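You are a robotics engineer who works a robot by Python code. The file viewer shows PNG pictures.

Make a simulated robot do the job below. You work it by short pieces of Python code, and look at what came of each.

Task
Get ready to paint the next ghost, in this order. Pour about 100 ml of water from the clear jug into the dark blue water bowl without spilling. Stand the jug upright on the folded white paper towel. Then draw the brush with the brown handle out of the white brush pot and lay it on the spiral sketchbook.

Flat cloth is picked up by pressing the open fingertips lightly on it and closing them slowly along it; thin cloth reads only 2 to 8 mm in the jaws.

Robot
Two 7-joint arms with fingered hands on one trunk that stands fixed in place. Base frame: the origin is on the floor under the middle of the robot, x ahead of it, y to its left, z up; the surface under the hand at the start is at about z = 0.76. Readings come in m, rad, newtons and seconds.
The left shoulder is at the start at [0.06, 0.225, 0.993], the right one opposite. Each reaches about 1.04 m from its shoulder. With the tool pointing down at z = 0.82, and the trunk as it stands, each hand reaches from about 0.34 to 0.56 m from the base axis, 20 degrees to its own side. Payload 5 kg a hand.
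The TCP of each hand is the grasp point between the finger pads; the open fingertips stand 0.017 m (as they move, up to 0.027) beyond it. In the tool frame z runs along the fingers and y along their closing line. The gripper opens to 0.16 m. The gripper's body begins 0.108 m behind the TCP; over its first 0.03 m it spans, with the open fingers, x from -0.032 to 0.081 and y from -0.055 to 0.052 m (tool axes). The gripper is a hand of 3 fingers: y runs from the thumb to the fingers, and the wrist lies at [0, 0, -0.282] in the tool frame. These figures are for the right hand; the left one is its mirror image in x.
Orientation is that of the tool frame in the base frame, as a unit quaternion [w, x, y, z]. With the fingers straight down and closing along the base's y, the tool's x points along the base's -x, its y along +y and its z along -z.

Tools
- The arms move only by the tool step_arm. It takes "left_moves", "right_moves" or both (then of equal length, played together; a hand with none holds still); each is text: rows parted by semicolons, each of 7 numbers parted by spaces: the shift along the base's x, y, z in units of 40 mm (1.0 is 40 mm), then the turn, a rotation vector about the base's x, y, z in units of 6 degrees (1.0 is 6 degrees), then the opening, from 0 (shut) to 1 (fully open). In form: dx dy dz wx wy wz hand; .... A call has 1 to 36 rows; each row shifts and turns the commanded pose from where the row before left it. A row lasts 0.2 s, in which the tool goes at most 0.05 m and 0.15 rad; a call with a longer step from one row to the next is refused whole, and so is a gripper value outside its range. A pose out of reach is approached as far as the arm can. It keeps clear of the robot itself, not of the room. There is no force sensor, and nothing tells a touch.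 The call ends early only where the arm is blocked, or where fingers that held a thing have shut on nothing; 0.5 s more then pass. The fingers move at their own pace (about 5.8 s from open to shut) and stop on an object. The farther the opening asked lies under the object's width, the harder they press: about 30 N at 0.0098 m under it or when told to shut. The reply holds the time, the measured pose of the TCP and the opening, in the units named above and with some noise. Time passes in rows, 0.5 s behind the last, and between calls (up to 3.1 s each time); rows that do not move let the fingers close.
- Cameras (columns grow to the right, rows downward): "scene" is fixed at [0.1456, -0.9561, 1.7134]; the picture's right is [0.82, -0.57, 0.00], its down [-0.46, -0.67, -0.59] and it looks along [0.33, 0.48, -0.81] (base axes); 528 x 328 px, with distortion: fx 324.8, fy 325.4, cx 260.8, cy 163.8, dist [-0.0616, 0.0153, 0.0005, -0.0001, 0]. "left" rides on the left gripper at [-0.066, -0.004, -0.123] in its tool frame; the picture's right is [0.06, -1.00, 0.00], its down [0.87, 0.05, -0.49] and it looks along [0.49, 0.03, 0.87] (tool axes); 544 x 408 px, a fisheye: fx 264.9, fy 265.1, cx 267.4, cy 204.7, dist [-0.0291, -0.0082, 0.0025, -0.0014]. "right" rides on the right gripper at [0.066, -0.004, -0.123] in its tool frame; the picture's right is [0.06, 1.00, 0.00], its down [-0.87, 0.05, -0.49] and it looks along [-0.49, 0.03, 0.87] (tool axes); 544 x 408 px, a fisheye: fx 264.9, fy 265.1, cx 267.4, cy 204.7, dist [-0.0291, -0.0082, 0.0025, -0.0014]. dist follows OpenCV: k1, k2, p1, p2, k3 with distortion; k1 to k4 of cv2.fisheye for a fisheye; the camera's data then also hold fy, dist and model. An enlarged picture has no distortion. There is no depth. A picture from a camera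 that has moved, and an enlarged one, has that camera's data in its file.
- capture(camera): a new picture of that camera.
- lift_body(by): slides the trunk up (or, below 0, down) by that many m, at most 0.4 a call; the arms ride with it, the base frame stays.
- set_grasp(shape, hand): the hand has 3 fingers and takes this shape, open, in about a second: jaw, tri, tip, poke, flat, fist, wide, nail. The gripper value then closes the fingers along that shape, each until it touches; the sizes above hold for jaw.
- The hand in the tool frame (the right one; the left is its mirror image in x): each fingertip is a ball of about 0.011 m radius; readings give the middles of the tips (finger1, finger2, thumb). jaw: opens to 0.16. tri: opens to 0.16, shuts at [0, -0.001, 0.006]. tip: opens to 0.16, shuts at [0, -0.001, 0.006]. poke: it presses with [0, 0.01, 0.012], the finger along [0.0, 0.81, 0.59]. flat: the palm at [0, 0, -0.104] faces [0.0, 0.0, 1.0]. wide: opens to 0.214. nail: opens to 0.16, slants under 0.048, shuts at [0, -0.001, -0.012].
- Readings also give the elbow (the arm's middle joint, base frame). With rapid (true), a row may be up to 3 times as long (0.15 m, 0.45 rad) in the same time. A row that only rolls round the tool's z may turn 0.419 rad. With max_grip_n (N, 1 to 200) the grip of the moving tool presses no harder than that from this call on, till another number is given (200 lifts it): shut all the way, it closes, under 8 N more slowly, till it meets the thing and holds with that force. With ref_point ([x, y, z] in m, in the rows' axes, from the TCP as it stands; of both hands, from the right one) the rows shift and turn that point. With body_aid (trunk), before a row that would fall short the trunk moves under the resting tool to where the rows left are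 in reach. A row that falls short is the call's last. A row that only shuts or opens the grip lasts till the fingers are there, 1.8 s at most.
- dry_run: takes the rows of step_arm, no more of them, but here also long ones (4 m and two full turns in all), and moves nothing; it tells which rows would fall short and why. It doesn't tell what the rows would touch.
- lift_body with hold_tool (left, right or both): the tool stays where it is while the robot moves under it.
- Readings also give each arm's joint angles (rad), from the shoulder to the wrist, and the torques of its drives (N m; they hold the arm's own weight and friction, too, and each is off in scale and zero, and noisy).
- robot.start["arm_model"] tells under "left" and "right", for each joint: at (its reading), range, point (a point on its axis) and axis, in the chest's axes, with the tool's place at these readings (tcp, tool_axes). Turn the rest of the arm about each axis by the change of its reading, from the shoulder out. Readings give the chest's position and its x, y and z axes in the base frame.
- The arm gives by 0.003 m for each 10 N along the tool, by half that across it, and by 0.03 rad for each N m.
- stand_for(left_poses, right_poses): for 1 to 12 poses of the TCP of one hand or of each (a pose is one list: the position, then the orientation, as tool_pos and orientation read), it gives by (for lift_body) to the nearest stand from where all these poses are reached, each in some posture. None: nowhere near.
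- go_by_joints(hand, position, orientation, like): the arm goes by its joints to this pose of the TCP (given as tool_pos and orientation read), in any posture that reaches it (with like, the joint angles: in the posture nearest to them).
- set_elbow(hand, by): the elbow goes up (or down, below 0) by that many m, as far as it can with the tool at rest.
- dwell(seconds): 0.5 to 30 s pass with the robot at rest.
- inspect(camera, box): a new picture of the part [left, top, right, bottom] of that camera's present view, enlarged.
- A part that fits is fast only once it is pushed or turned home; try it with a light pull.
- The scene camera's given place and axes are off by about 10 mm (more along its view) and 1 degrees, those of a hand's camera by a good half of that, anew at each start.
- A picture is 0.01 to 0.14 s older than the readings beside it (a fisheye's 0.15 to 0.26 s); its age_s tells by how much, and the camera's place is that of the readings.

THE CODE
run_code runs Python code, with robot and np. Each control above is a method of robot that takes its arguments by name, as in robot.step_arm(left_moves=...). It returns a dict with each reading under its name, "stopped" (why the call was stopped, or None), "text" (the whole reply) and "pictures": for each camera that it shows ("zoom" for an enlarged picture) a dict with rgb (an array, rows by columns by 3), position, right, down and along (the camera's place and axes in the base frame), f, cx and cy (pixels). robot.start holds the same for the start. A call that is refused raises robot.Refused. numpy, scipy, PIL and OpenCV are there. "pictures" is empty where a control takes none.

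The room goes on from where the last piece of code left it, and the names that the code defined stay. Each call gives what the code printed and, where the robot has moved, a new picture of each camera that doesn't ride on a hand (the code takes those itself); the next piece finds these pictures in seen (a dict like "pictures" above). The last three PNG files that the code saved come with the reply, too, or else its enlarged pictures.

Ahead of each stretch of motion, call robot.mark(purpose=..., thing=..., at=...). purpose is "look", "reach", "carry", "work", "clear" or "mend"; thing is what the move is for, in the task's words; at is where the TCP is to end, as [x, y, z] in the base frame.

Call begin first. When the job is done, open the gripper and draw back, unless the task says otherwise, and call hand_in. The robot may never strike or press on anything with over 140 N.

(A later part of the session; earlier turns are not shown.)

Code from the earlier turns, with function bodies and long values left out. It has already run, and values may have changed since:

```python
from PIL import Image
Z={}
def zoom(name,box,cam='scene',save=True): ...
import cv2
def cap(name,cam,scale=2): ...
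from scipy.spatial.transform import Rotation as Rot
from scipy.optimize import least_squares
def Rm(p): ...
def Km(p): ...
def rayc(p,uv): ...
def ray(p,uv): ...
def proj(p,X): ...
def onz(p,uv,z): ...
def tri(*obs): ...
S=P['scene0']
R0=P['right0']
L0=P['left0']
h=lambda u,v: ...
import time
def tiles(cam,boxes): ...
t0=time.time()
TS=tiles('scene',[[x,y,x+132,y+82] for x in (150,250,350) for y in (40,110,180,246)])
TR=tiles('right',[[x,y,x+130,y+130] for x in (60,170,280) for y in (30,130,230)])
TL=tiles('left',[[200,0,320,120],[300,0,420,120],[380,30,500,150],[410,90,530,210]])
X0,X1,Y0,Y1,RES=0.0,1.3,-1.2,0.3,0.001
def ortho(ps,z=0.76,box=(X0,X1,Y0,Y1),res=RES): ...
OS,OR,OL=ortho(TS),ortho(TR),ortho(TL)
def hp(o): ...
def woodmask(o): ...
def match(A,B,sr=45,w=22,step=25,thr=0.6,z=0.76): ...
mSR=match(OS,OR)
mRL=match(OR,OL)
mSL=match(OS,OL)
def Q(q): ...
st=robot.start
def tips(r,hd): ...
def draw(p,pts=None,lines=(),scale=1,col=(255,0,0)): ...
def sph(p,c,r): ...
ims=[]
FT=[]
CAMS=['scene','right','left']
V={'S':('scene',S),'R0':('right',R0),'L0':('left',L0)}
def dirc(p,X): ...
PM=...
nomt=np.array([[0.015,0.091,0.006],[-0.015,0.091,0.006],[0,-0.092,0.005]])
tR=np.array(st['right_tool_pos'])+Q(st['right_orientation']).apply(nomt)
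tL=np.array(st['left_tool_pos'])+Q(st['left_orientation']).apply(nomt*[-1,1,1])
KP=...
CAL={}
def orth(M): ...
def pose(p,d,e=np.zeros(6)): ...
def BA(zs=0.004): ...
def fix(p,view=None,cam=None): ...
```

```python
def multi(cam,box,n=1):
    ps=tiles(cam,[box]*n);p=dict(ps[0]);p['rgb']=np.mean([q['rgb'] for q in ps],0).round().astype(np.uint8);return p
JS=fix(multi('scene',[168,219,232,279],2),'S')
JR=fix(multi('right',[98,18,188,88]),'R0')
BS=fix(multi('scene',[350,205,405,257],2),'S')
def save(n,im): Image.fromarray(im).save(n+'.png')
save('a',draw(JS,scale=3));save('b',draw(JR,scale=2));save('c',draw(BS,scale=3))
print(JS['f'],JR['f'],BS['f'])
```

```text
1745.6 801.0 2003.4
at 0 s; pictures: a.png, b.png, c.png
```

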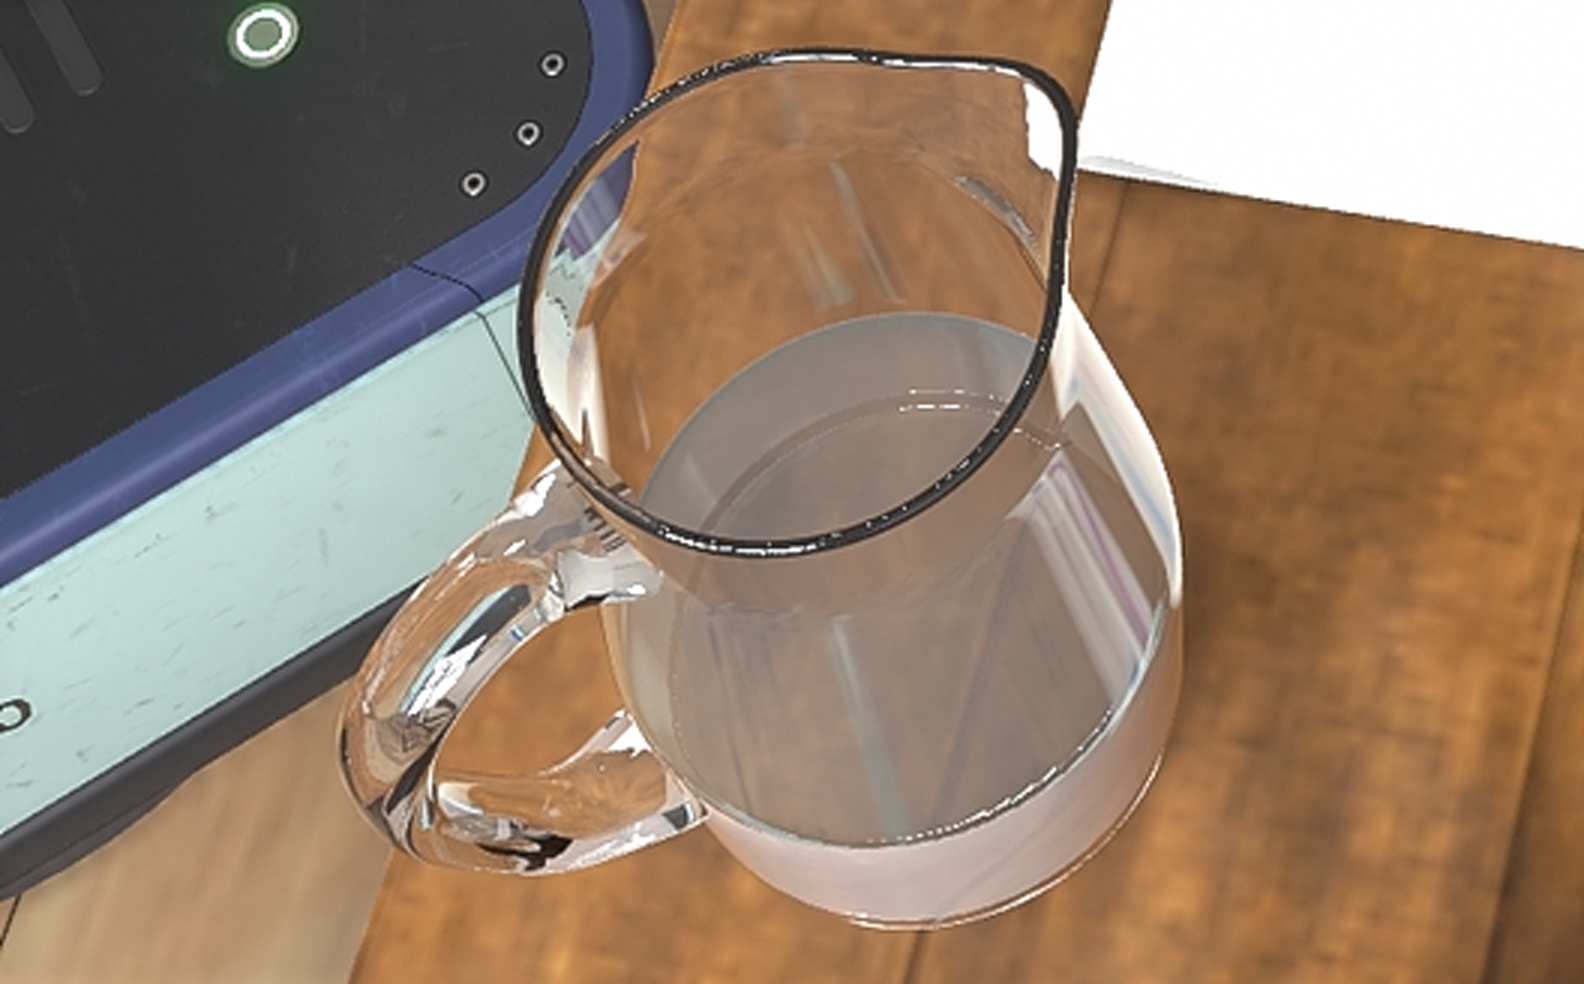

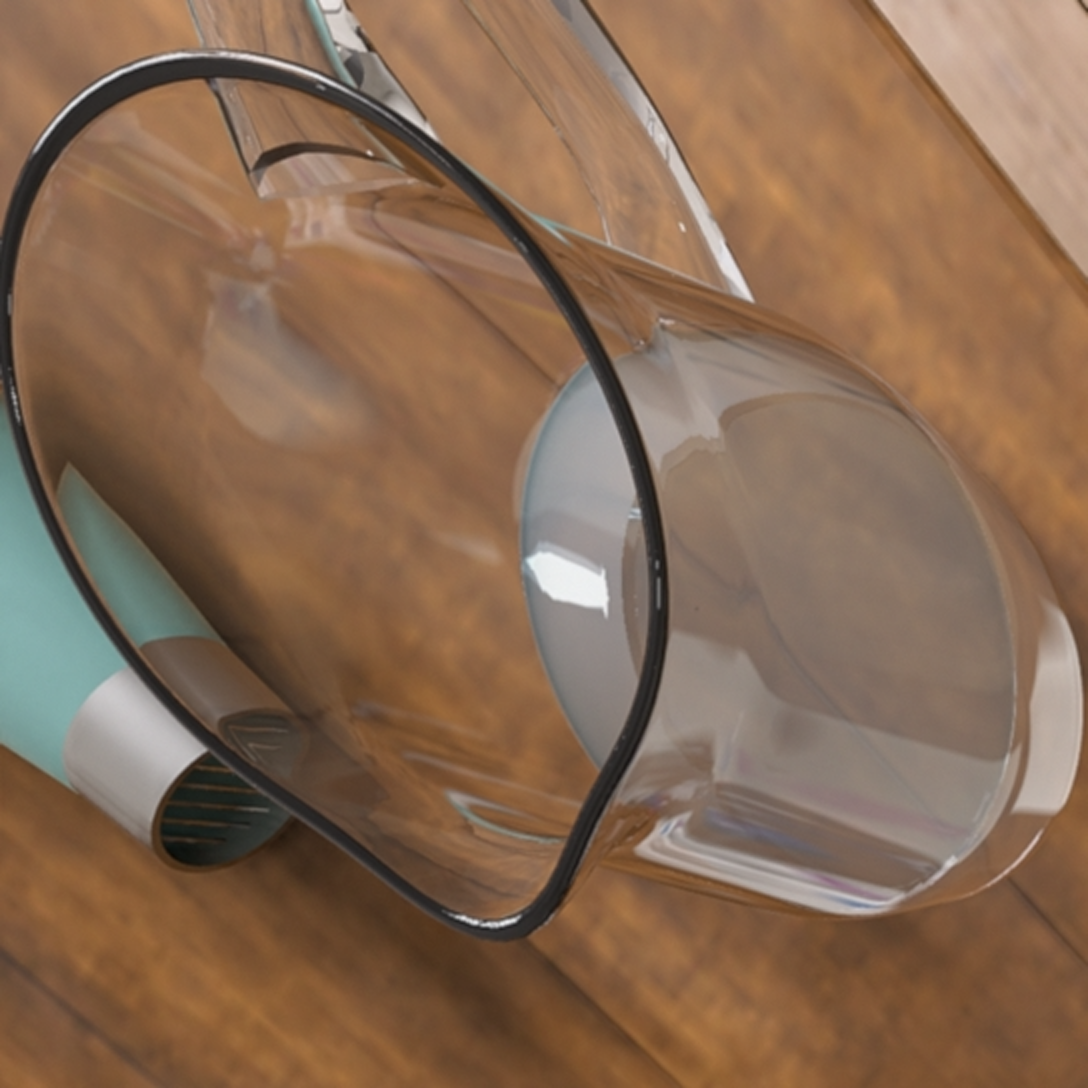

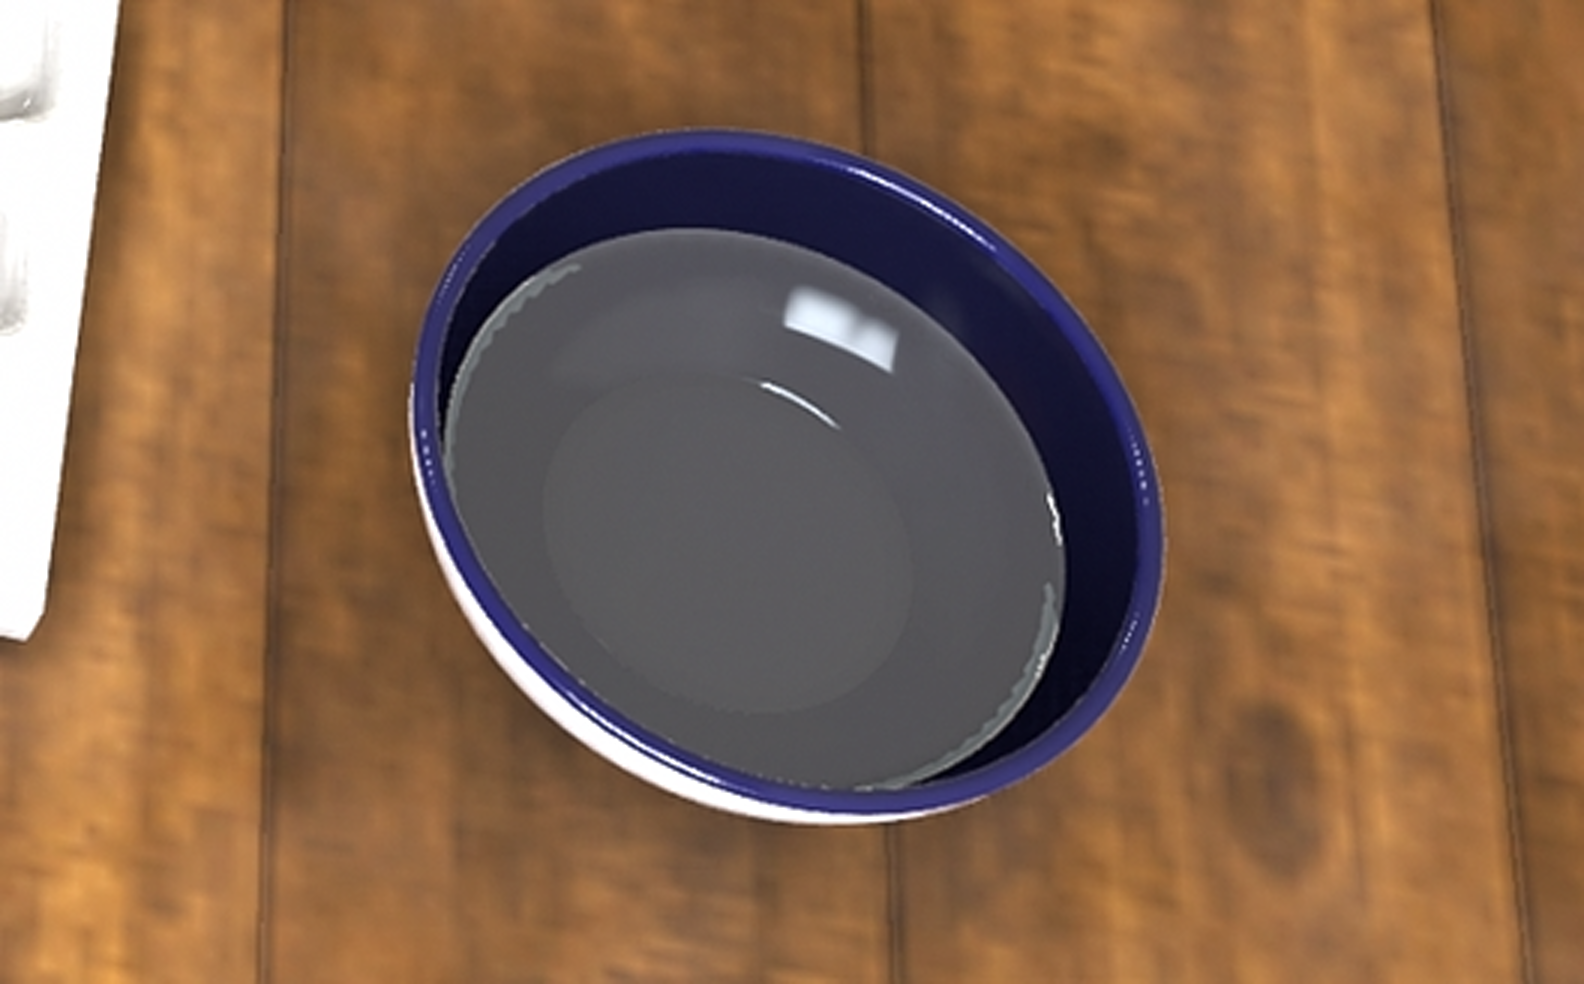

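```python
def un(uv,s): return (np.array(uv,float)+.5)/s-.5
def fitc(obs,x0,fixxy=None,fixz=None):
    def full(x):
        x=np.array(x)
        if fixxy is not None: x[:2]=fixxy
        if fixz is not None: x[2]=fixz
        return x
    def res(x):
        x=full(x);return np.concatenate([np.linalg.norm(onz(p,uv,x[2])[:,:2]-x[:2],axis=1)-x[3] for p,uv in obs])
    s=least_squares(res,x0);return full(s.x),round(float(np.std(s.fun))*1e3,2)
def circ(c):
    t=np.linspace(0,2*np.pi,90);return np.c_[c[0]+c[3]*np.cos(t),c[1]+c[3]*np.sin(t),np.full(90,c[2])]
rimS=un([(526,310),(548,222),(590,160),(660,100),(740,64),(540,405),(590,482),(660,530),(760,549),(880,524),(965,468),(1020,398)],3)
rimR=un([(8,300),(30,185),(90,102),(200,64),(320,86),(430,152),(520,240),(600,360),(645,480),(658,580),(18,430),(60,545),(120,640)],2)
rim,e=fitc([(JS,rimS),(JR,rimR)],[.2,-.6,.9,.04]);print('rim',rim,e)
wS=un([(900,312),(800,335),(700,405),(650,480),(1000,322),(1160,620),(1115,710),(1050,775),(960,828),(870,843),(780,832),(720,808)],3)
wR=un([(522,550),(532,450),(580,370),(545,665),(595,765),(1014,650),(1003,570),(965,480),(1000,780),(950,865)],2)
print('water',fitc([(JS,wS),(JR,wR)],[.2,-.6,.8,.04]),fitc([(JS,wS)],[.2,-.6,.8,.04],fixxy=rim[:2]),fitc([(JR,wR)],[.2,-.6,.8,.04],fixxy=rim[:2]))
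bS=un([(920,928),(1000,915),(1080,872),(1140,805),(1160,760),(850,918),(930,392),(840,412),(760,460),(705,530),(1000,398)],3)
print('base',fitc([(JS,bS)],[.2,-.6,.8,.04],fixxy=rim[:2]))
print('spout',tri((JS,un((1052,85),3)),(JR,un((505,930),2))), onz(JS,un((1052,85),3),rim[2]),onz(JR,un((505,930),2),rim[2]))
bo=un([(720,128),(600,143),(490,212),(425,320),(413,420),(440,540),(520,662),(640,758),(760,803),(860,815),(980,797),(1090,730),(1150,630),(1166,530),(1140,415),(1070,298),(970,208),(850,150)],3)
bw=un([(690,228),(580,248),(490,310),(447,400),(800,246),(900,295),(990,380),(1050,490),(1066,580),(1045,680),(990,748),(920,783)],3)
bb=un([(543,510),(570,425),(640,380),(700,372),(790,392),(860,455),(912,570),(890,655),(830,703),(760,713),(670,688),(590,625)],3)
for z in (.80,.81,.82,.83):
    c,e=fitc([(BS,bo)],[.66,-.8,z,.06],fixz=z);print(c,e,fitc([(BS,bw)],c,fixxy=c[:2]),fitc([(BS,bb)],c,fixxy=c[:2]))
```

```text
rim [ 0.2086 -0.6066  0.9399  0.0415] 0.2
water (array([ 0.2083, -0.606 ,  0.8165,  0.0487]), 0.59) (array([ 0.2086, -0.6066,  0.8177,  0.0483]), 0.42) (array([ 0.2086, -0.6066,  0.8151,  0.0492]), 0.66)
base (array([ 0.2086, -0.6066,  0.7746,  0.0499]), 0.76)
spout (array([ 0.2603, -0.599 ,  0.9401]), [0.0002, 0.0002]) [[ 0.2605 -0.5989  0.9399]] [[ 0.2601 -0.5991  0.9399]]
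[ 0.6821 -0.8315  0.8     0.0611] 0.37 (array([ 0.6821, -0.8315,  0.7806,  0.0516]), 0.27) (array([ 0.6821, -0.8315,  0.7676,  0.0308]), 0.35)
[ 0.6763 -0.833   0.81    0.0604] 0.36 (array([ 0.6763, -0.833 ,  0.7909,  0.051 ]), 0.27) (array([ 0.6763, -0.833 ,  0.778 ,  0.0304]), 0.34)
[ 0.6704 -0.8344  0.82    0.0598] 0.36 (array([ 0.6704, -0.8344,  0.8011,  0.0504]), 0.26) (array([ 0.6704, -0.8344,  0.7883,  0.0301]), 0.34)
[ 0.6646 -0.8359  0.83    0.0591] 0.36 (array([ 0.6646, -0.8359,  0.8113,  0.0499]), 0.26) (array([ 0.6646, -0.8359,  0.7987,  0.0298]), 0.34)
at 0 s; pictures: none, as the robot has not moved
```

```python
Sf,R0f,L0f=fix(S,'S'),fix(R0,'R0'),fix(L0,'L0')
JC=rim[:2].copy();az0=np.arctan2(-0.599-JC[1],0.2603-JC[0]);print(np.degrees(az0))
def onplane(p,uv,X,n):
    d=ray(p,uv);return p['position']+d*((np.dot(np.array(X)-p['position'],n))/(d@n))[:,None]
sd=np.array([np.cos(az0),np.sin(az0),0]);nd=np.array([-sd[1],sd[0],0])
jr=fix(Z['jugR'],'R0')
for p,uv in((JS,un([(600,545),(520,560),(440,630),(385,740),(420,815),(530,835),(660,780)],3)),(jr,[(378,310),(362,270),(365,238),(390,255),(420,295),(442,330)])):
    X=onplane(p,uv,[*JC,0],nd);print(np.c_[(X[:,:2]-JC)@sd[:2],X[:,2]])
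print('stool',tri((Sf,h(68,511)),(L0f,h(720,627))),tri((Sf,h(162,582)),(L0f,h(680,510))))
ST=fix(multi('left',[310,240,450,400]),'L0');save('a',draw(ST,scale=2))
GS=fix(multi('scene',[290,190,350,280]),'S');save('b',draw(GS,scale=2))
GL=fix(multi('left',[490,80,543,215]),'L0');save('c',draw(GL,scale=2))
```

```text
8.405372303414206
[[-0.0433  0.9093]
 [-0.0552  0.9246]
 [-0.0706  0.9229]
 [-0.0858  0.9025]
 [-0.0875  0.869 ]
 [-0.0746  0.8307]
 [-0.0516  0.8113]]
[[-0.0416  0.9169]
 [-0.0617  0.9195]
 [-0.0848  0.9013]
 [-0.088   0.8721]
 [-0.0757  0.8389]
 [-0.0586  0.8114]]
stool (array([-0.18  , -0.3335,  0.6976]), [0.0938, 0.0938]) (array([-0.192 , -0.333 ,  0.3433]), [0.089, 0.089])
at 0 s; pictures: a.png, b.png, c.png
```

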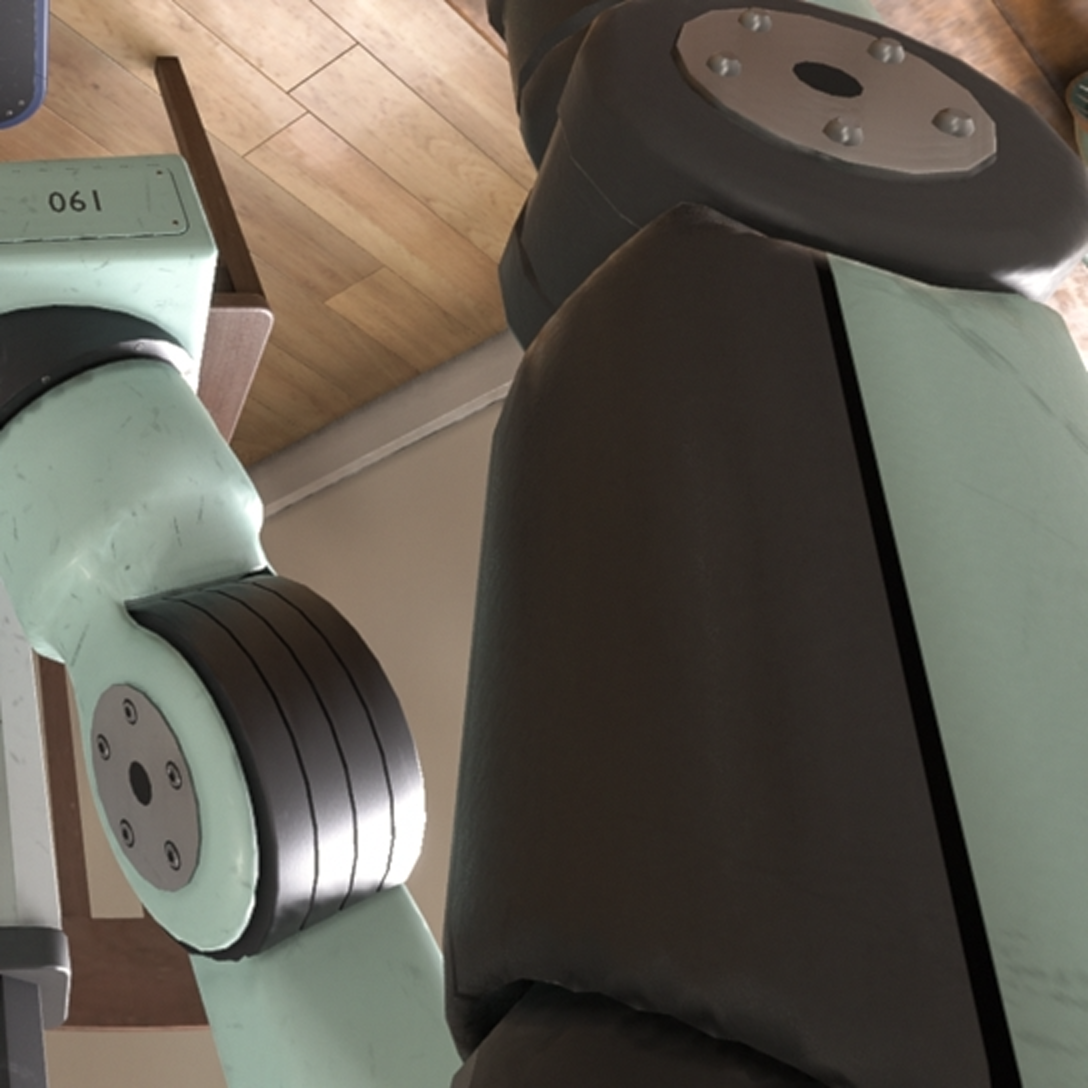

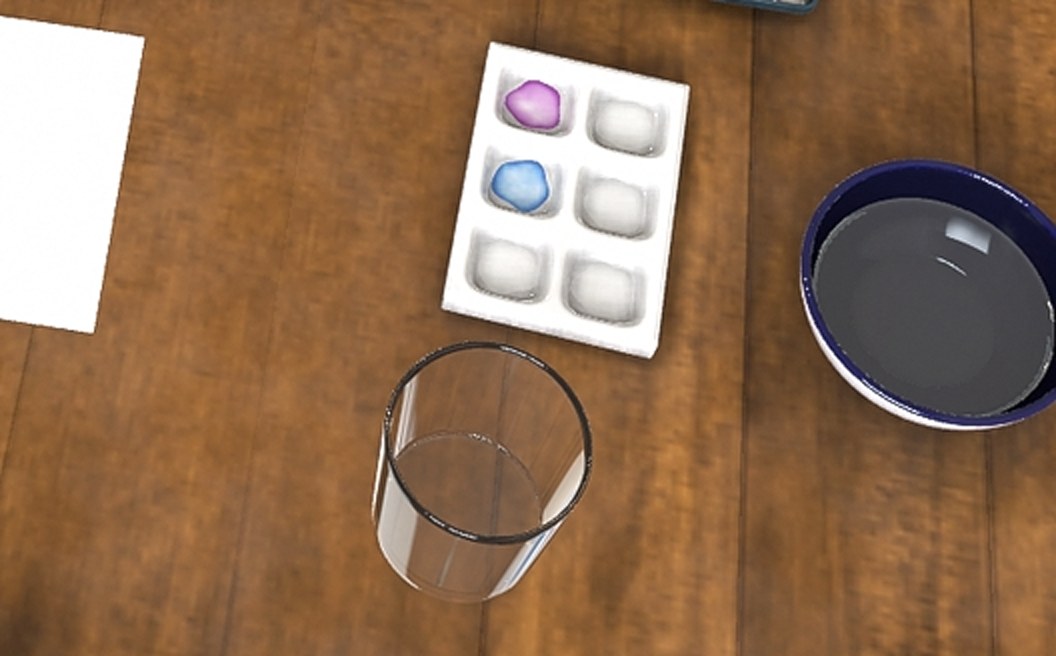

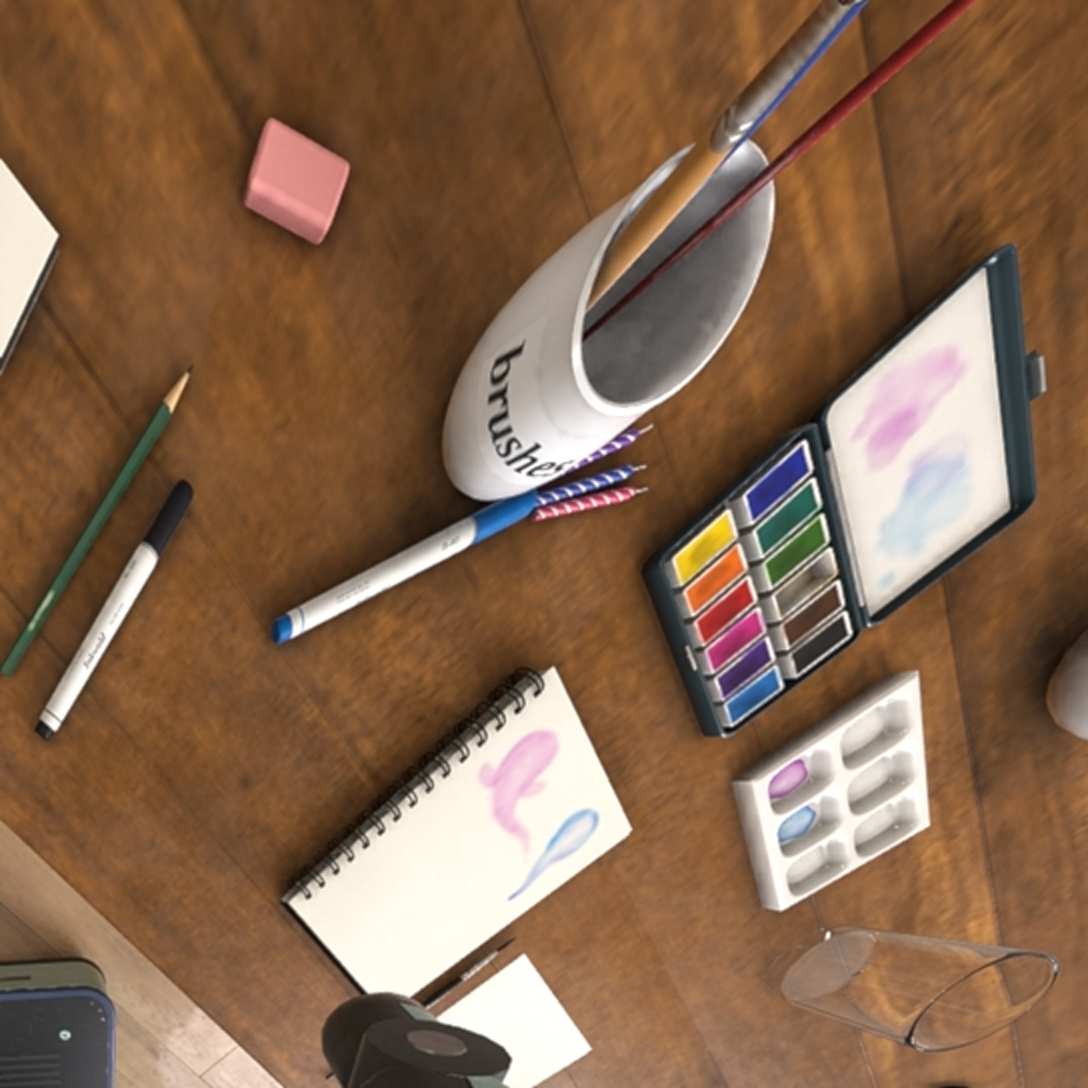

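```python
print('feet',onz(Sf,h(160,580),0),onz(ST,un((168,60),2),0))
for z in (.43,.46): print('seat',z,onz(Sf,[h(68,511),h(0,538),h(102,655)],z),onz(ST,un([(272,311),(210,308),(230,440)],2),z),sep='\n')
for x in (-.3,-.5,-.7,-.9): print('back',onplane(ST,un([(50,1030),(205,1030),(70,700)],2),[x,0,0],np.array([1,0,0])))
gS=un([(480,344),(420,362),(388,420),(400,480),(450,530),(510,541),(570,508),(590,450),(570,392),(530,357)],2)
gL=un([(1055,968),(1020,953),(960,973),(920,1015),(913,1043),(960,1045),(1030,1008)],2)
glass,e=fitc([(GS,gS),(GL,gL)],[.45,-.77,.88,.04]);print('glass',glass,e)
for a,b in(((491,42),(747,783)),((690,85),(918,672)),((657,347),(929,824)),((444,302),(777,910))): print('pal',tri((GS,un(a,2)),(GL,un(b,2))))
TW=[];SK=[]
for n,a,b in [('tow1',(455,377),(530,291)),('tow2',(535,390),(425,382)),('tow3',(521,472),(315,280)),('tow4',(435,458),(411,173)),
  ('sk1',(493,285),(645,457)),('sk2',(601,298),(500,549)),('sk3',(590,371),(403,467)),('sk4',(476,354),(547,349))]:
    X,e=tri((Sf,h(*a)),(R0f,h(*b)));print(n,X,e);(TW if n[0]=='t' else SK).append(onz(R0f,h(*b),.764 if n[0]=='t' else .776)[0])
print(tri((R0f,h(403,467)),(GL,un((632,830),2))),tri((R0f,h(500,549)),(GL,un((554,668),2))))
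TW=np.array(TW);SK=np.array(SK);print(TW,TW.mean(0),SK,SK.mean(0))
PS=fix(multi('scene',[290,82,340,138]),'S');save('a',draw(PS,scale=3))
PR=fix(Z['potR'],'R0');save('b',draw(PR,scale=2))
```

```text
feet [[-0.3746 -0.0848  0.    ]] [[-0.3961 -0.4743  0.    ]]
seat
0.43
[[-0.3655 -0.0579  0.43  ]
 [-0.499  -0.0379  0.43  ]
 [-0.3782 -0.3781  0.43  ]]
[[-0.4285 -0.4964  0.43  ]
 [-0.4173 -0.4194  0.43  ]
 [-0.7041 -0.4748  0.43  ]]
seat
0.46
[[-0.3536 -0.079   0.46  ]
 [-0.484  -0.0594  0.46  ]
 [-0.366  -0.3917  0.46  ]]
[[-0.3855 -0.4805  0.46  ]
 [-0.3748 -0.4065  0.46  ]
 [-0.6501 -0.4598  0.46  ]]
back [[-0.3    -0.1361  1.0184]
 [-0.3    -0.2342  1.0199]
 [-0.3    -0.1762  0.8505]]
back [[-0.5    -0.1443  0.9838]
 [-0.5    -0.2631  0.9856]
 [-0.5    -0.1928  0.7806]]
back [[-0.7    -0.1525  0.9492]
 [-0.7    -0.2919  0.9514]
 [-0.7    -0.2094  0.7106]]
back [[-0.9    -0.1607  0.9146]
 [-0.9    -0.3208  0.9171]
 [-0.9    -0.226   0.6407]]
glass [ 0.4597 -0.7836  0.8533  0.0392] 1.36
pal (array([ 0.6123, -0.6207,  0.7741]), [0.0009, 0.0009])
pal (array([ 0.6726, -0.6906,  0.7756]), [0.0007, 0.0007])
pal (array([ 0.5742, -0.7766,  0.7745]), [0.0, 0.0])
pal (array([ 0.5131, -0.7082,  0.7719]), [0.0001, 0.0001])
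tow1 [ 0.3846 -0.4261  0.7695] [0.0012, 0.0012]
tow2 [ 0.4838 -0.5227  0.765 ] [0.0018, 0.0018]
tow3 [ 0.3813 -0.63    0.7636] [0.0009, 0.0009]
tow4 [ 0.2819 -0.5342  0.766 ] [0.0006, 0.0006]
sk1 [ 0.5475 -0.2973  0.7758] [0.0005, 0.0005]
sk2 [ 0.6905 -0.4411  0.7791] [0.0041, 0.0041]
sk3 [ 0.5811 -0.5494  0.7738] [0.001, 0.001]
sk4 [ 0.4393 -0.407   0.7696] [0.0013, 0.0013]
(array([ 0.583 , -0.5515,  0.7724]), [0.002, 0.002]) (array([ 0.6886, -0.4436,  0.777 ]), [0.0011, 0.0011])
[[ 0.385  -0.4262  0.764 ]
 [ 0.4824 -0.5231  0.764 ]
 [ 0.3803 -0.6298  0.764 ]
 [ 0.2815 -0.5346  0.764 ]] [ 0.3823 -0.5284  0.764 ] [[ 0.5469 -0.2977  0.776 ]
 [ 0.6883 -0.443   0.776 ]
 [ 0.5783 -0.549   0.776 ]
 [ 0.4352 -0.4075  0.776 ]] [ 0.5622 -0.4243  0.776 ]
at 0 s; pictures: a.png, b.png
```

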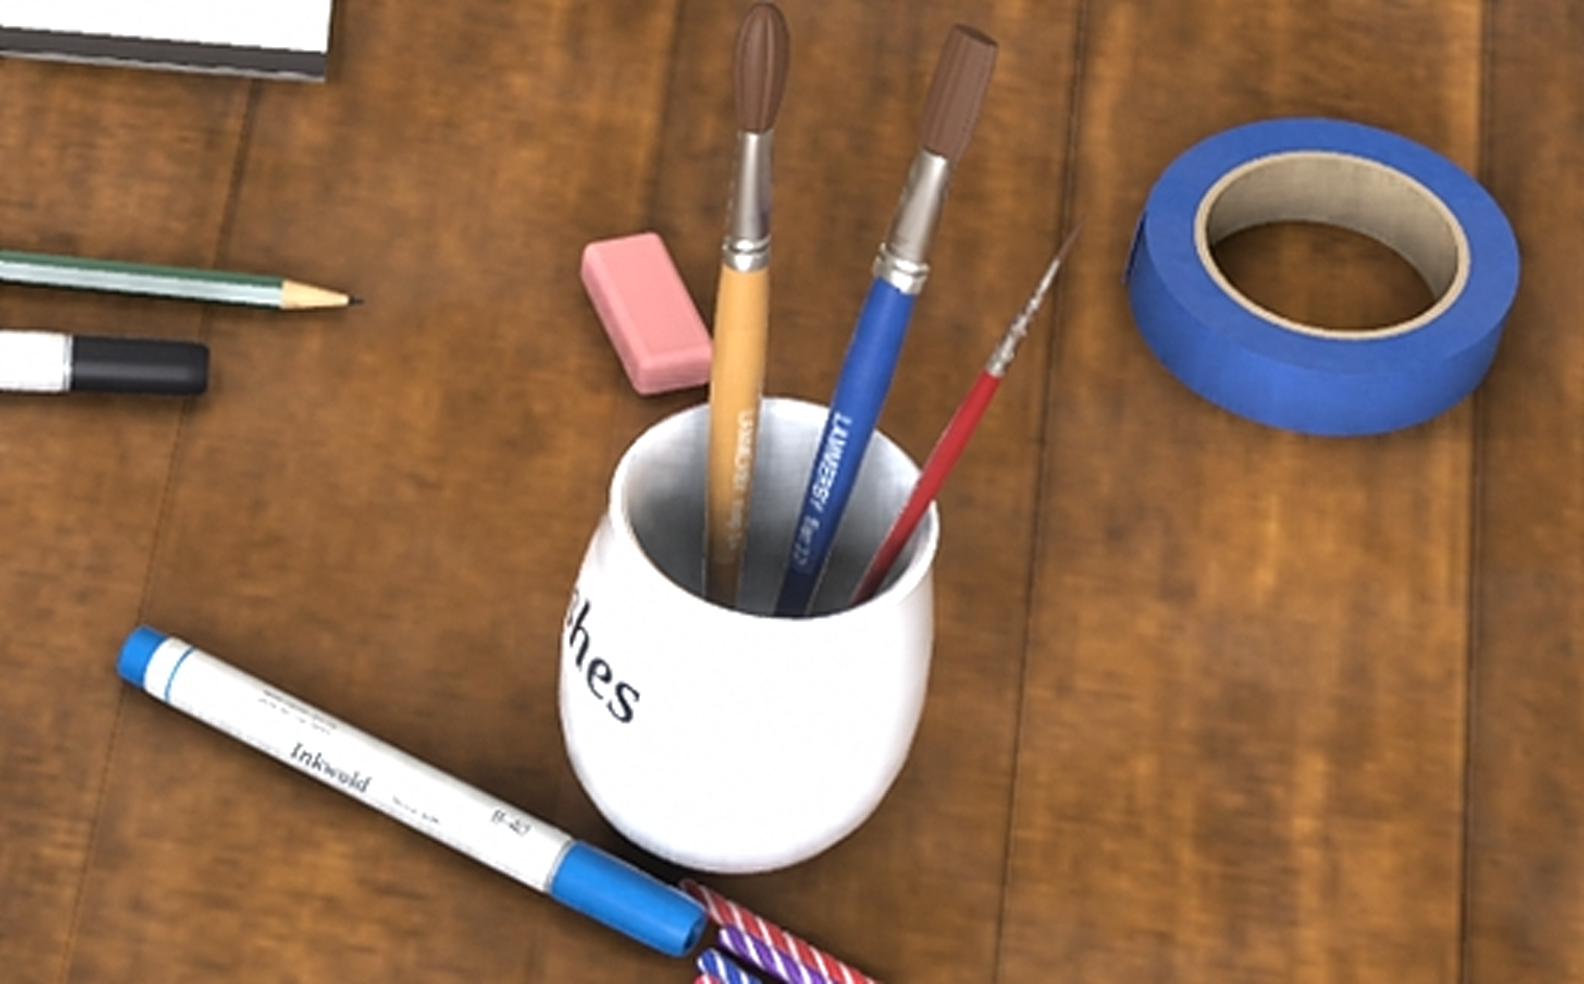

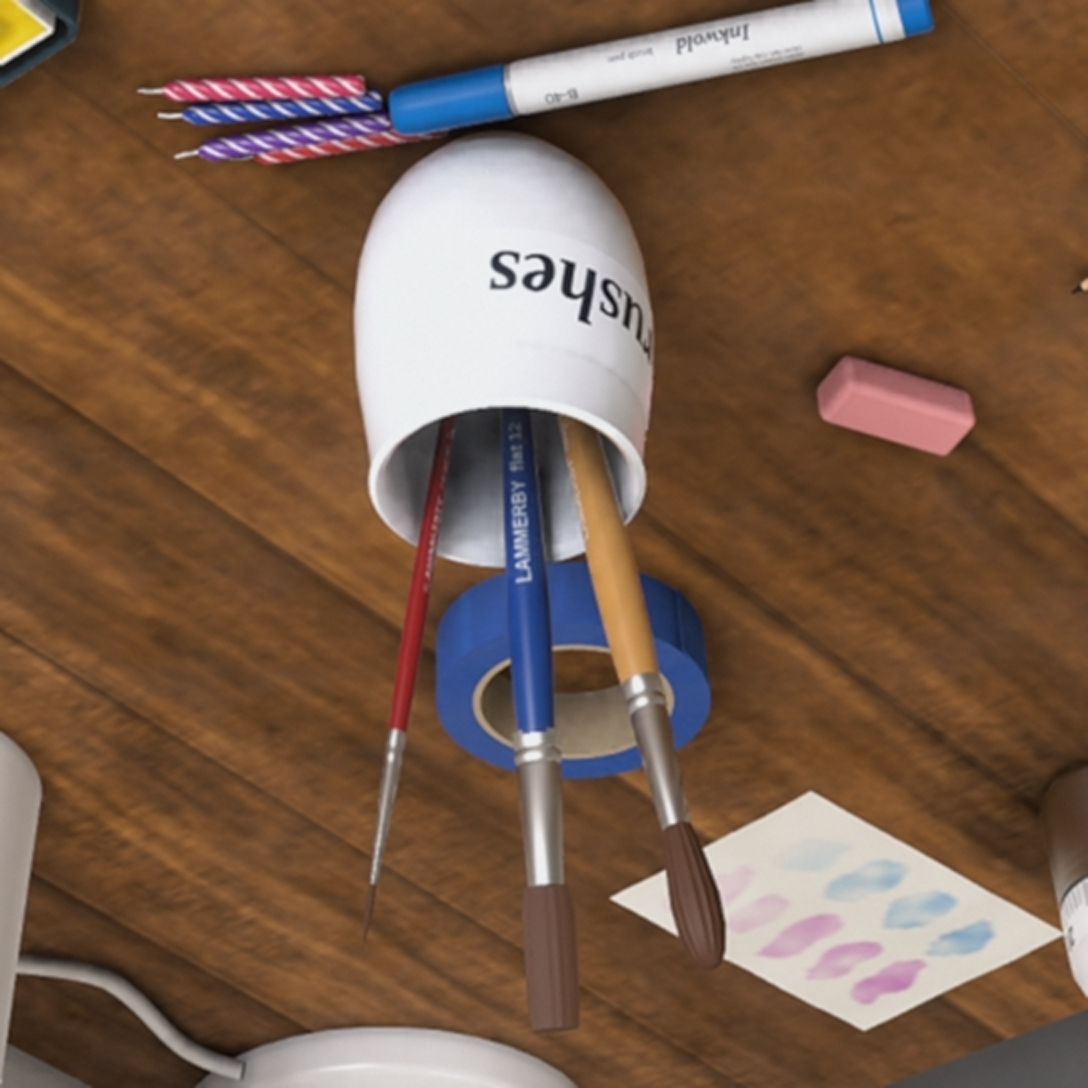

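```python
BR={}
for n,pts in dict(brown=[((745,264),(642,679)),((756,128),(678,826)),((765,6),(710,962))],blue=[((897,281),(535,735)),((934,152),(546,886)),((975,35),(555,1026))],red=[((993,373),(398,730)),((1058,260),(374,884)),((1082,222),(365,940))]).items():
    o=[tri((PS,un(a,3)),(PR,un(b,2))) for a,b in pts];BR[n]=np.array([x for x,_ in o]);print(n,o)
def planeN(p,a,b):
    d=ray(p,[a,b]);n=np.cross(d[0],d[1]);return n/np.linalg.norm(n)
BD={}
for n,a,b,c,d in(('brown',(724,595),(762,50),(580,420),(697,900)),('blue',(793,608),(975,35),(515,412),(555,1026)),('red',(861,597),(1058,260),(449,420),(374,884))):
    u=np.cross(planeN(PS,un(a,3),un(b,3)),planeN(PR,un(c,2),un(d,2)));u/=np.linalg.norm(u)*np.sign(u[2]);BD[n]=u
    print(n,u,np.degrees(np.arccos(u[2])),'foot',BR[n][0]-u*(BR[n][0][2]-.768)/u[2])
pot,e=fitc([(PS,un([(612,490),(650,428),(770,397),(880,432),(938,520),(900,598),(810,628),(700,610),(630,555)],3)),(PR,un([(368,485),(400,428),(500,395),(600,415),(648,480),(625,528),(550,562),(480,566),(400,535)],2))],[.83,-.37,.85,.035]);print('pot',pot,e)

from scipy.interpolate import CubicSpline,PchipInterpolator
def Rtool(az,pitch,roll=0):
    # right hand: z at azimuth az, pitched down; camera side (+x) up
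    base=Rot.from_matrix(np.array([[0,0,1],[0,-1,0],[1,0,0]]).T)
    return Rot.from_euler('z',az,degrees=True)*Rot.from_euler('y',pitch,degrees=True)*Rot.from_euler('x',roll,degrees=True)*base
def wq(R): q=R.as_quat();return [q[3],q[0],q[1],q[2]]
def rows(p0,R0_,path):
    out=[];p=np.array(p0);R=R0_
    for pp,RR,g in path:
        out.append(' '.join('%.5f'%v for v in [*((pp-p)/.04),*(np.degrees((RR*R.inv()).as_rotvec())/6),g]));p,R=pp,RR
    return '; '.join(out)
cmd={'right':[np.array(st['right_tool_pos']),Q(st['right_orientation'])],'left':[np.array(st['left_tool_pos']),Q(st['left_orientation'])]}
print(Rtool(0,90).as_matrix(),cmd['right'][1].as_matrix())
g=np.array([*JC,.83])
poses=[(g-Rtool(8,10).apply([0,0,.14]),Rtool(8,10)),(g-Rtool(8,10).apply([0,0,.015]),Rtool(8,10)),(np.array([.63,-.75,.87]),Rtool(-55,10)),(np.array([.62,-.74,.87]),Rtool(-55,80)),(np.array([.37,-.53,.83]),Rtool(8,10))]
for p,R in poses: print(robot.stand_for(right_poses=[[*p,*wq(R)]])['text'])
```

```text
brown [(array([ 0.819 , -0.3357,  0.8942]), [0.0005, 0.0005]), (array([ 0.8215, -0.3295,  0.9257]), [0.0005, 0.0005]), (array([ 0.8234, -0.3244,  0.9529]), [0.0001, 0.0001])]
blue [(array([ 0.84  , -0.3597,  0.8969]), [0.0006, 0.0006]), (array([ 0.8452, -0.3578,  0.9281]), [0.0004, 0.0004]), (array([ 0.8523, -0.3559,  0.9538]), [0.0001, 0.0001])]
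red [(array([ 0.8366, -0.3934,  0.8991]), [0.0006, 0.0006]), (array([ 0.8427, -0.3981,  0.9305]), [0.0005, 0.0005]), (array([ 0.8449, -0.3999,  0.9411]), [0.0006, 0.0006])]
brown [0.0591 0.1853 0.9809] 11.214380503429233 foot [ 0.8114 -0.3595  0.768 ]
blue [0.1939 0.0544 0.9795] 11.616516120101453 foot [ 0.8145 -0.3669  0.768 ]
red [ 0.1818 -0.1543  0.9711] 13.796440430675103 foot [ 0.812  -0.3726  0.768 ]
pot [ 0.8075 -0.3678  0.8538  0.0351] 0.42
[[ 1.  0.  0.]
 [ 0. -1.  0.]
 [ 0.  0. -1.]] [[-1.     0.     0.   ]
 [ 0.     1.    -0.002]
 [-0.    -0.002 -1.   ]]
by: 0.0
by: 0.0
by: 0.0
by: 0.1
by: 0.0
at 0 s; pictures: scene
```

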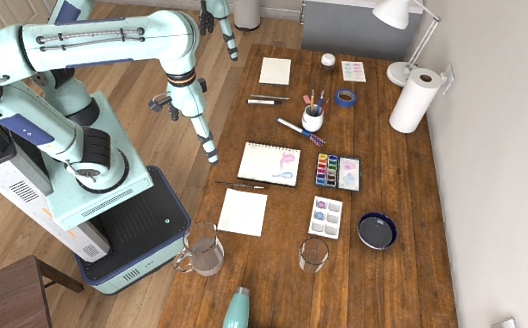

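```python
ZT=CAL['z']
def jugmodel(prof,lip):
    prof=np.array(prof);f=PchipInterpolator(prof[:,0],prof[:,1]);hh=np.linspace(prof[0,0],prof[-1,0],600);rr=f(hh);dh=hh[1]-hh[0]
    rs=rr+(lip-rr[-1])*np.clip((hh-(hh[-1]-.03))/.03,0,1)**2
    def vol(t,mode='lip'):
        t=np.radians(t);lv=hh*np.cos(t)-rs*np.sin(t);L=lv[-1] if mode=='lip' else lv.max()
        x0=np.clip((hh*np.cos(t)-L)/np.sin(t)/rr,-1,1)
        return (rr**2*(np.arccos(x0)-x0*np.sqrt(1-x0**2))).sum()*dh*1e6
    return vol,lambda hw:(np.pi*rr[hh<hw]**2).sum()*dh*1e6
vol,v0=jugmodel([(.009,.047),(.04,.049),(.07,.0475),(.11,.042),(.15,.037),(.177,.040)],.051)
print(v0(.0535))
for t in range(55,90,3): print(t,round(vol(t)),round(vol(t,'neck')))
def seq(al,beta,tilt,gz=.83,lipz=.84):
    g=np.array([*JC,gz]);R=Rtool(8.4,al);tcp=g-R.apply([0,0,.015])
    lipt=R.inv().apply(np.array([.2603,-.599,.94])-tcp)
    B=np.array([.677,-.833,0]);u=np.array([np.cos(np.radians(beta)),np.sin(np.radians(beta)),0])
    def at(t,z,back): RR=Rtool(beta,al+t);return (B-u*back+[0,0,z]-RR.apply(lipt),RR,1)
    return [(np.array([.2,-.55,1.05]),Rtool(8,60,0)*Rot.from_euler('z',SG*90,degrees=True),1),(tcp-R.apply([0,0,.13])+[0,0,.03],R,1),(tcp,R,1),(tcp+[0.03,0.02,.07],R,1),(np.array([.42,-.58,.9]),Rtool(-15,al),1),at(15,.97,.1),at(55,.89,.02),at(tilt,lipz,.02)]
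for SG in (1,-1):
    r=robot.dry_run(right_moves=rows(*cmd['right'],seq(5,-52,78)));print(SG,r['text'])
```

```text
329.27912773882184
55 636 644
58 577 592
61 507 533
64 433 470
67 359 407
70 288 346
73 222 289
76 161 235
79 107 185
82 61 140
85 25 99
88 3 63
1 right hand would fall short: row 1, 2, 3, 4, 5, 6, 7, 8 (row 1: joint 7 at its end (1 is at the shoulder); short by 0.079 m and 0.785 rad; another posture of the arm reaches the last pose; with body_aid the robot looks for a place from which the rows are in reach)
right fingertips at the last pose, as now bent (base frame): [[0.529, -0.79, 0.878], [0.51, -0.767, 0.874], [0.663, -0.666, 0.878]]
-1 every row is in reach
right fingertips at the last pose, as now bent (base frame): [[0.529, -0.79, 0.878], [0.51, -0.767, 0.874], [0.663, -0.666, 0.878]]
at 0 s; pictures: scene
```

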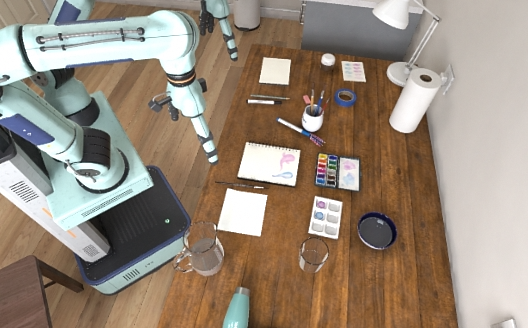

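```python
SG=-1
for al,beta,tilt in((10,-52,78),(10,-52,84),(7,-52,84),(7,-45,84),(7,-52,90)):
    r=robot.dry_run(right_moves=rows(*cmd['right'],seq(al,beta,tilt)));print(al,beta,tilt,r['text'].split('\n')[0])
AM=robot.start['arm_model']['right']
def fk(q,chest=np.array(st['chest position'])):
    R=Rot.identity();t=np.zeros(3);pts=[]
    for i in range(7):
        pt=np.array(AM['point'][i]);pts.append(R.apply(pt)+t)
        Ri=Rot.from_rotvec(np.array(AM['axis'][i])*(q[i]-AM['at'][i]));t=t+R.apply(pt-Ri.apply(pt));R=R*Ri
    return R.apply(AM['tcp'])+t+chest,R*Rot.from_matrix(np.array(AM['tool_axes']).T),np.array(pts)+chest
q=np.array(AM['at']);
for q4 in (.035,.2,.4,.6):
    q[3]=q4;pts=fk(q)[2];print(q4,np.linalg.norm(pts[5]-pts[1]))
for al in (5,7,10):
  for p,R,_ in seq(al,-52,78)[-2:]: w=p+R.apply([0,0,-.282]);print(al,w,np.linalg.norm(w-[.061,-.225,.992]))
```

```text
10 -52 78 every row is in reach
10 -52 84 right hand would fall short: row 8 (row 8: joint 5 at its end (1 is at the shoulder); short by 0.002 m and 0.052 rad; the last pose is in reach with the trunk moved by 0.1 m; with body_aid the robot looks for a place from which the rows are in reach)
7 -52 84 every row is in reach
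7 -45 84 every row is in reach
7 -52 90 right hand would fall short: row 8 (row 8: the arm is stretched; short by 0.008 m and 0.122 rad; no clear posture reaches the last pose from here; it does with the tool turned by [-0.07, -0.524, -0.052] rad about the base axes; with body_aid the robot looks for a place from which the rows are in reach)
0.035 0.7562753329701533
0.2 0.7590445246299152
0.4 0.7555068671742996
0.6 0.7444507099448622
5 [ 0.4993 -0.6056  1.1269] 0.5959823569715202
5 [ 0.5695 -0.6954  1.163 ] 0.7134701718450908
7 [ 0.5049 -0.6127  1.1319] 0.6057977876296897
7 [ 0.5758 -0.7035  1.1641] 0.7236129383837681
10 [ 0.5135 -0.6237  1.1389] 0.6207128490926089
10 [ 0.5854 -0.7157  1.1651] 0.7387330540813123
at 0 s; pictures: scene
```

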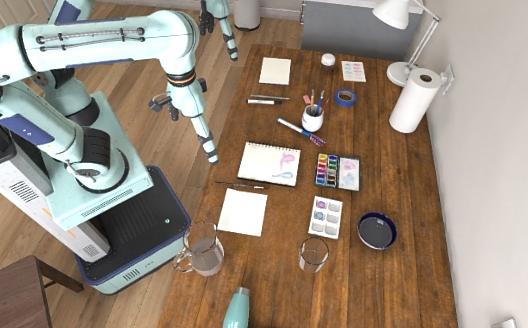

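```python
def ease(n,a=.2,b=None):
    b=a if b is None else b
    t=(np.arange(n)+.5)/n;v=np.minimum(1,np.minimum(t/max(a,1e-6),(1-t)/max(b,1e-6)));v=np.sin(v*np.pi/2);return np.cumsum(v)/v.sum()
def steps(path,hd='right'):
    p,R=cmd[hd];a=[];b=[]
    for pp,RR,_ in path: a.append(np.linalg.norm(pp-p));b.append((RR*R.inv()).magnitude());p,R=pp,RR
    return round(max(a),4),round(max(b),3)
LOG=[]
def go(path,hd='right',check=True,**kw):
    txt=rows(*cmd[hd],path)
    if check:
        d=robot.dry_run(**{hd+'_moves':txt})['text']
        if 'every row is in reach' not in d: print(d);raise Exception('not in reach')
    r=robot.step_arm(**{hd+'_moves':txt},**kw);cmd[hd]=[path[-1][0].copy(),path[-1][1]];LOG.append(r)
    print('t',r['t'],'stopped',r['stopped'],'pos',r[hd+'_tool_pos'],'err',np.array(r[hd+'_tool_pos'])-cmd[hd][0],'rot',np.degrees((Q(r[hd+'_orientation'])*cmd[hd][1].inv()).as_rotvec()),'open',r[hd+'_opening'])
    print(' q',r[hd+'_joint angles'],'tau',r[hd+'_joint torques'],'elbow',r[hd+'_elbow'],'chest',r['chest position'],'tips',r[hd+'_fingertips'])
    return r
AL=6;RG=Rtool(8.4,AL);tcpG=np.array([*JC,.828])-RG.apply([0,0,.015]);pre=tcpG-RG.apply([0,0,.11])+[0,0,.012]
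cs=CubicSpline([0,.45,.78,1],[cmd['right'][0],[.17,-.55,1.06],[.075,-.62,.945],pre])
path=[(cs(s),Rtool(8.4*s,90+(AL-90)*s)*Rot.from_euler('z',-180*(1-s),degrees=True),1-.1*s) for s in ease(29,.15,.2)]
print(steps(path))
hand=np.array([[x,y,z] for x in(-.02,.02) for y,z in((.092,.006),(-.092,.006),(.085,-.04),(-.085,-.04),(.05,-.1),(-.05,-.1),(0,-.115))]+[[.075,0,-.123]])
jugp=np.vstack([circ([*JC,z,.052]) for z in np.linspace(.77,.94,8)]+[[[*(JC-sd[:2]*r),z] for r,z in((.07,.93),(.095,.9),(.097,.87),(.08,.83))]])
print([round(float(np.linalg.norm((p+R.apply(hand))[:,None]-jugp,axis=2).min()),3) for p,R,_ in path])
robot.mark(purpose='reach',thing='clear jug',at=[float(v) for v in tcpG])
r=go(path)
print(r['pictures'].keys())
R1=cap('R1','right')
```

```text
(np.float64(0.0216), 0.135)
[0.164, 0.162, 0.159, 0.154, 0.149, 0.142, 0.134, 0.124, 0.114, 0.105, 0.095, 0.085, 0.08, 0.078, 0.077, 0.077, 0.075, 0.077, 0.081, 0.086, 0.088, 0.091, 0.091, 0.095, 0.094, 0.094, 0.095, 0.094, 0.094]
t 6.3 stopped None pos [0.0856, -0.6255, 0.8544] err [-0.     -0.0007  0.0013] rot [-0.1306  0.0074 -0.0254] open 0.1427
 q [-0.349, -0.937, -2.091, 1.843, 0.07, 1.609, -1.393] tau [5.42, 29.35, 8.7, -2.73, 1.35, 2.31, 0.09] elbow [-0.2439, -0.437, 1.1544] chest [0.0011, -0.0001, 0.9918] tips [[0.0147, 0.0819, 0.0057], [-0.0148, 0.0829, 0.0066], [-0.0006, -0.0846, 0.0051]]
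dict_keys([])
at 6 s; pictures: scene, R1.png
```

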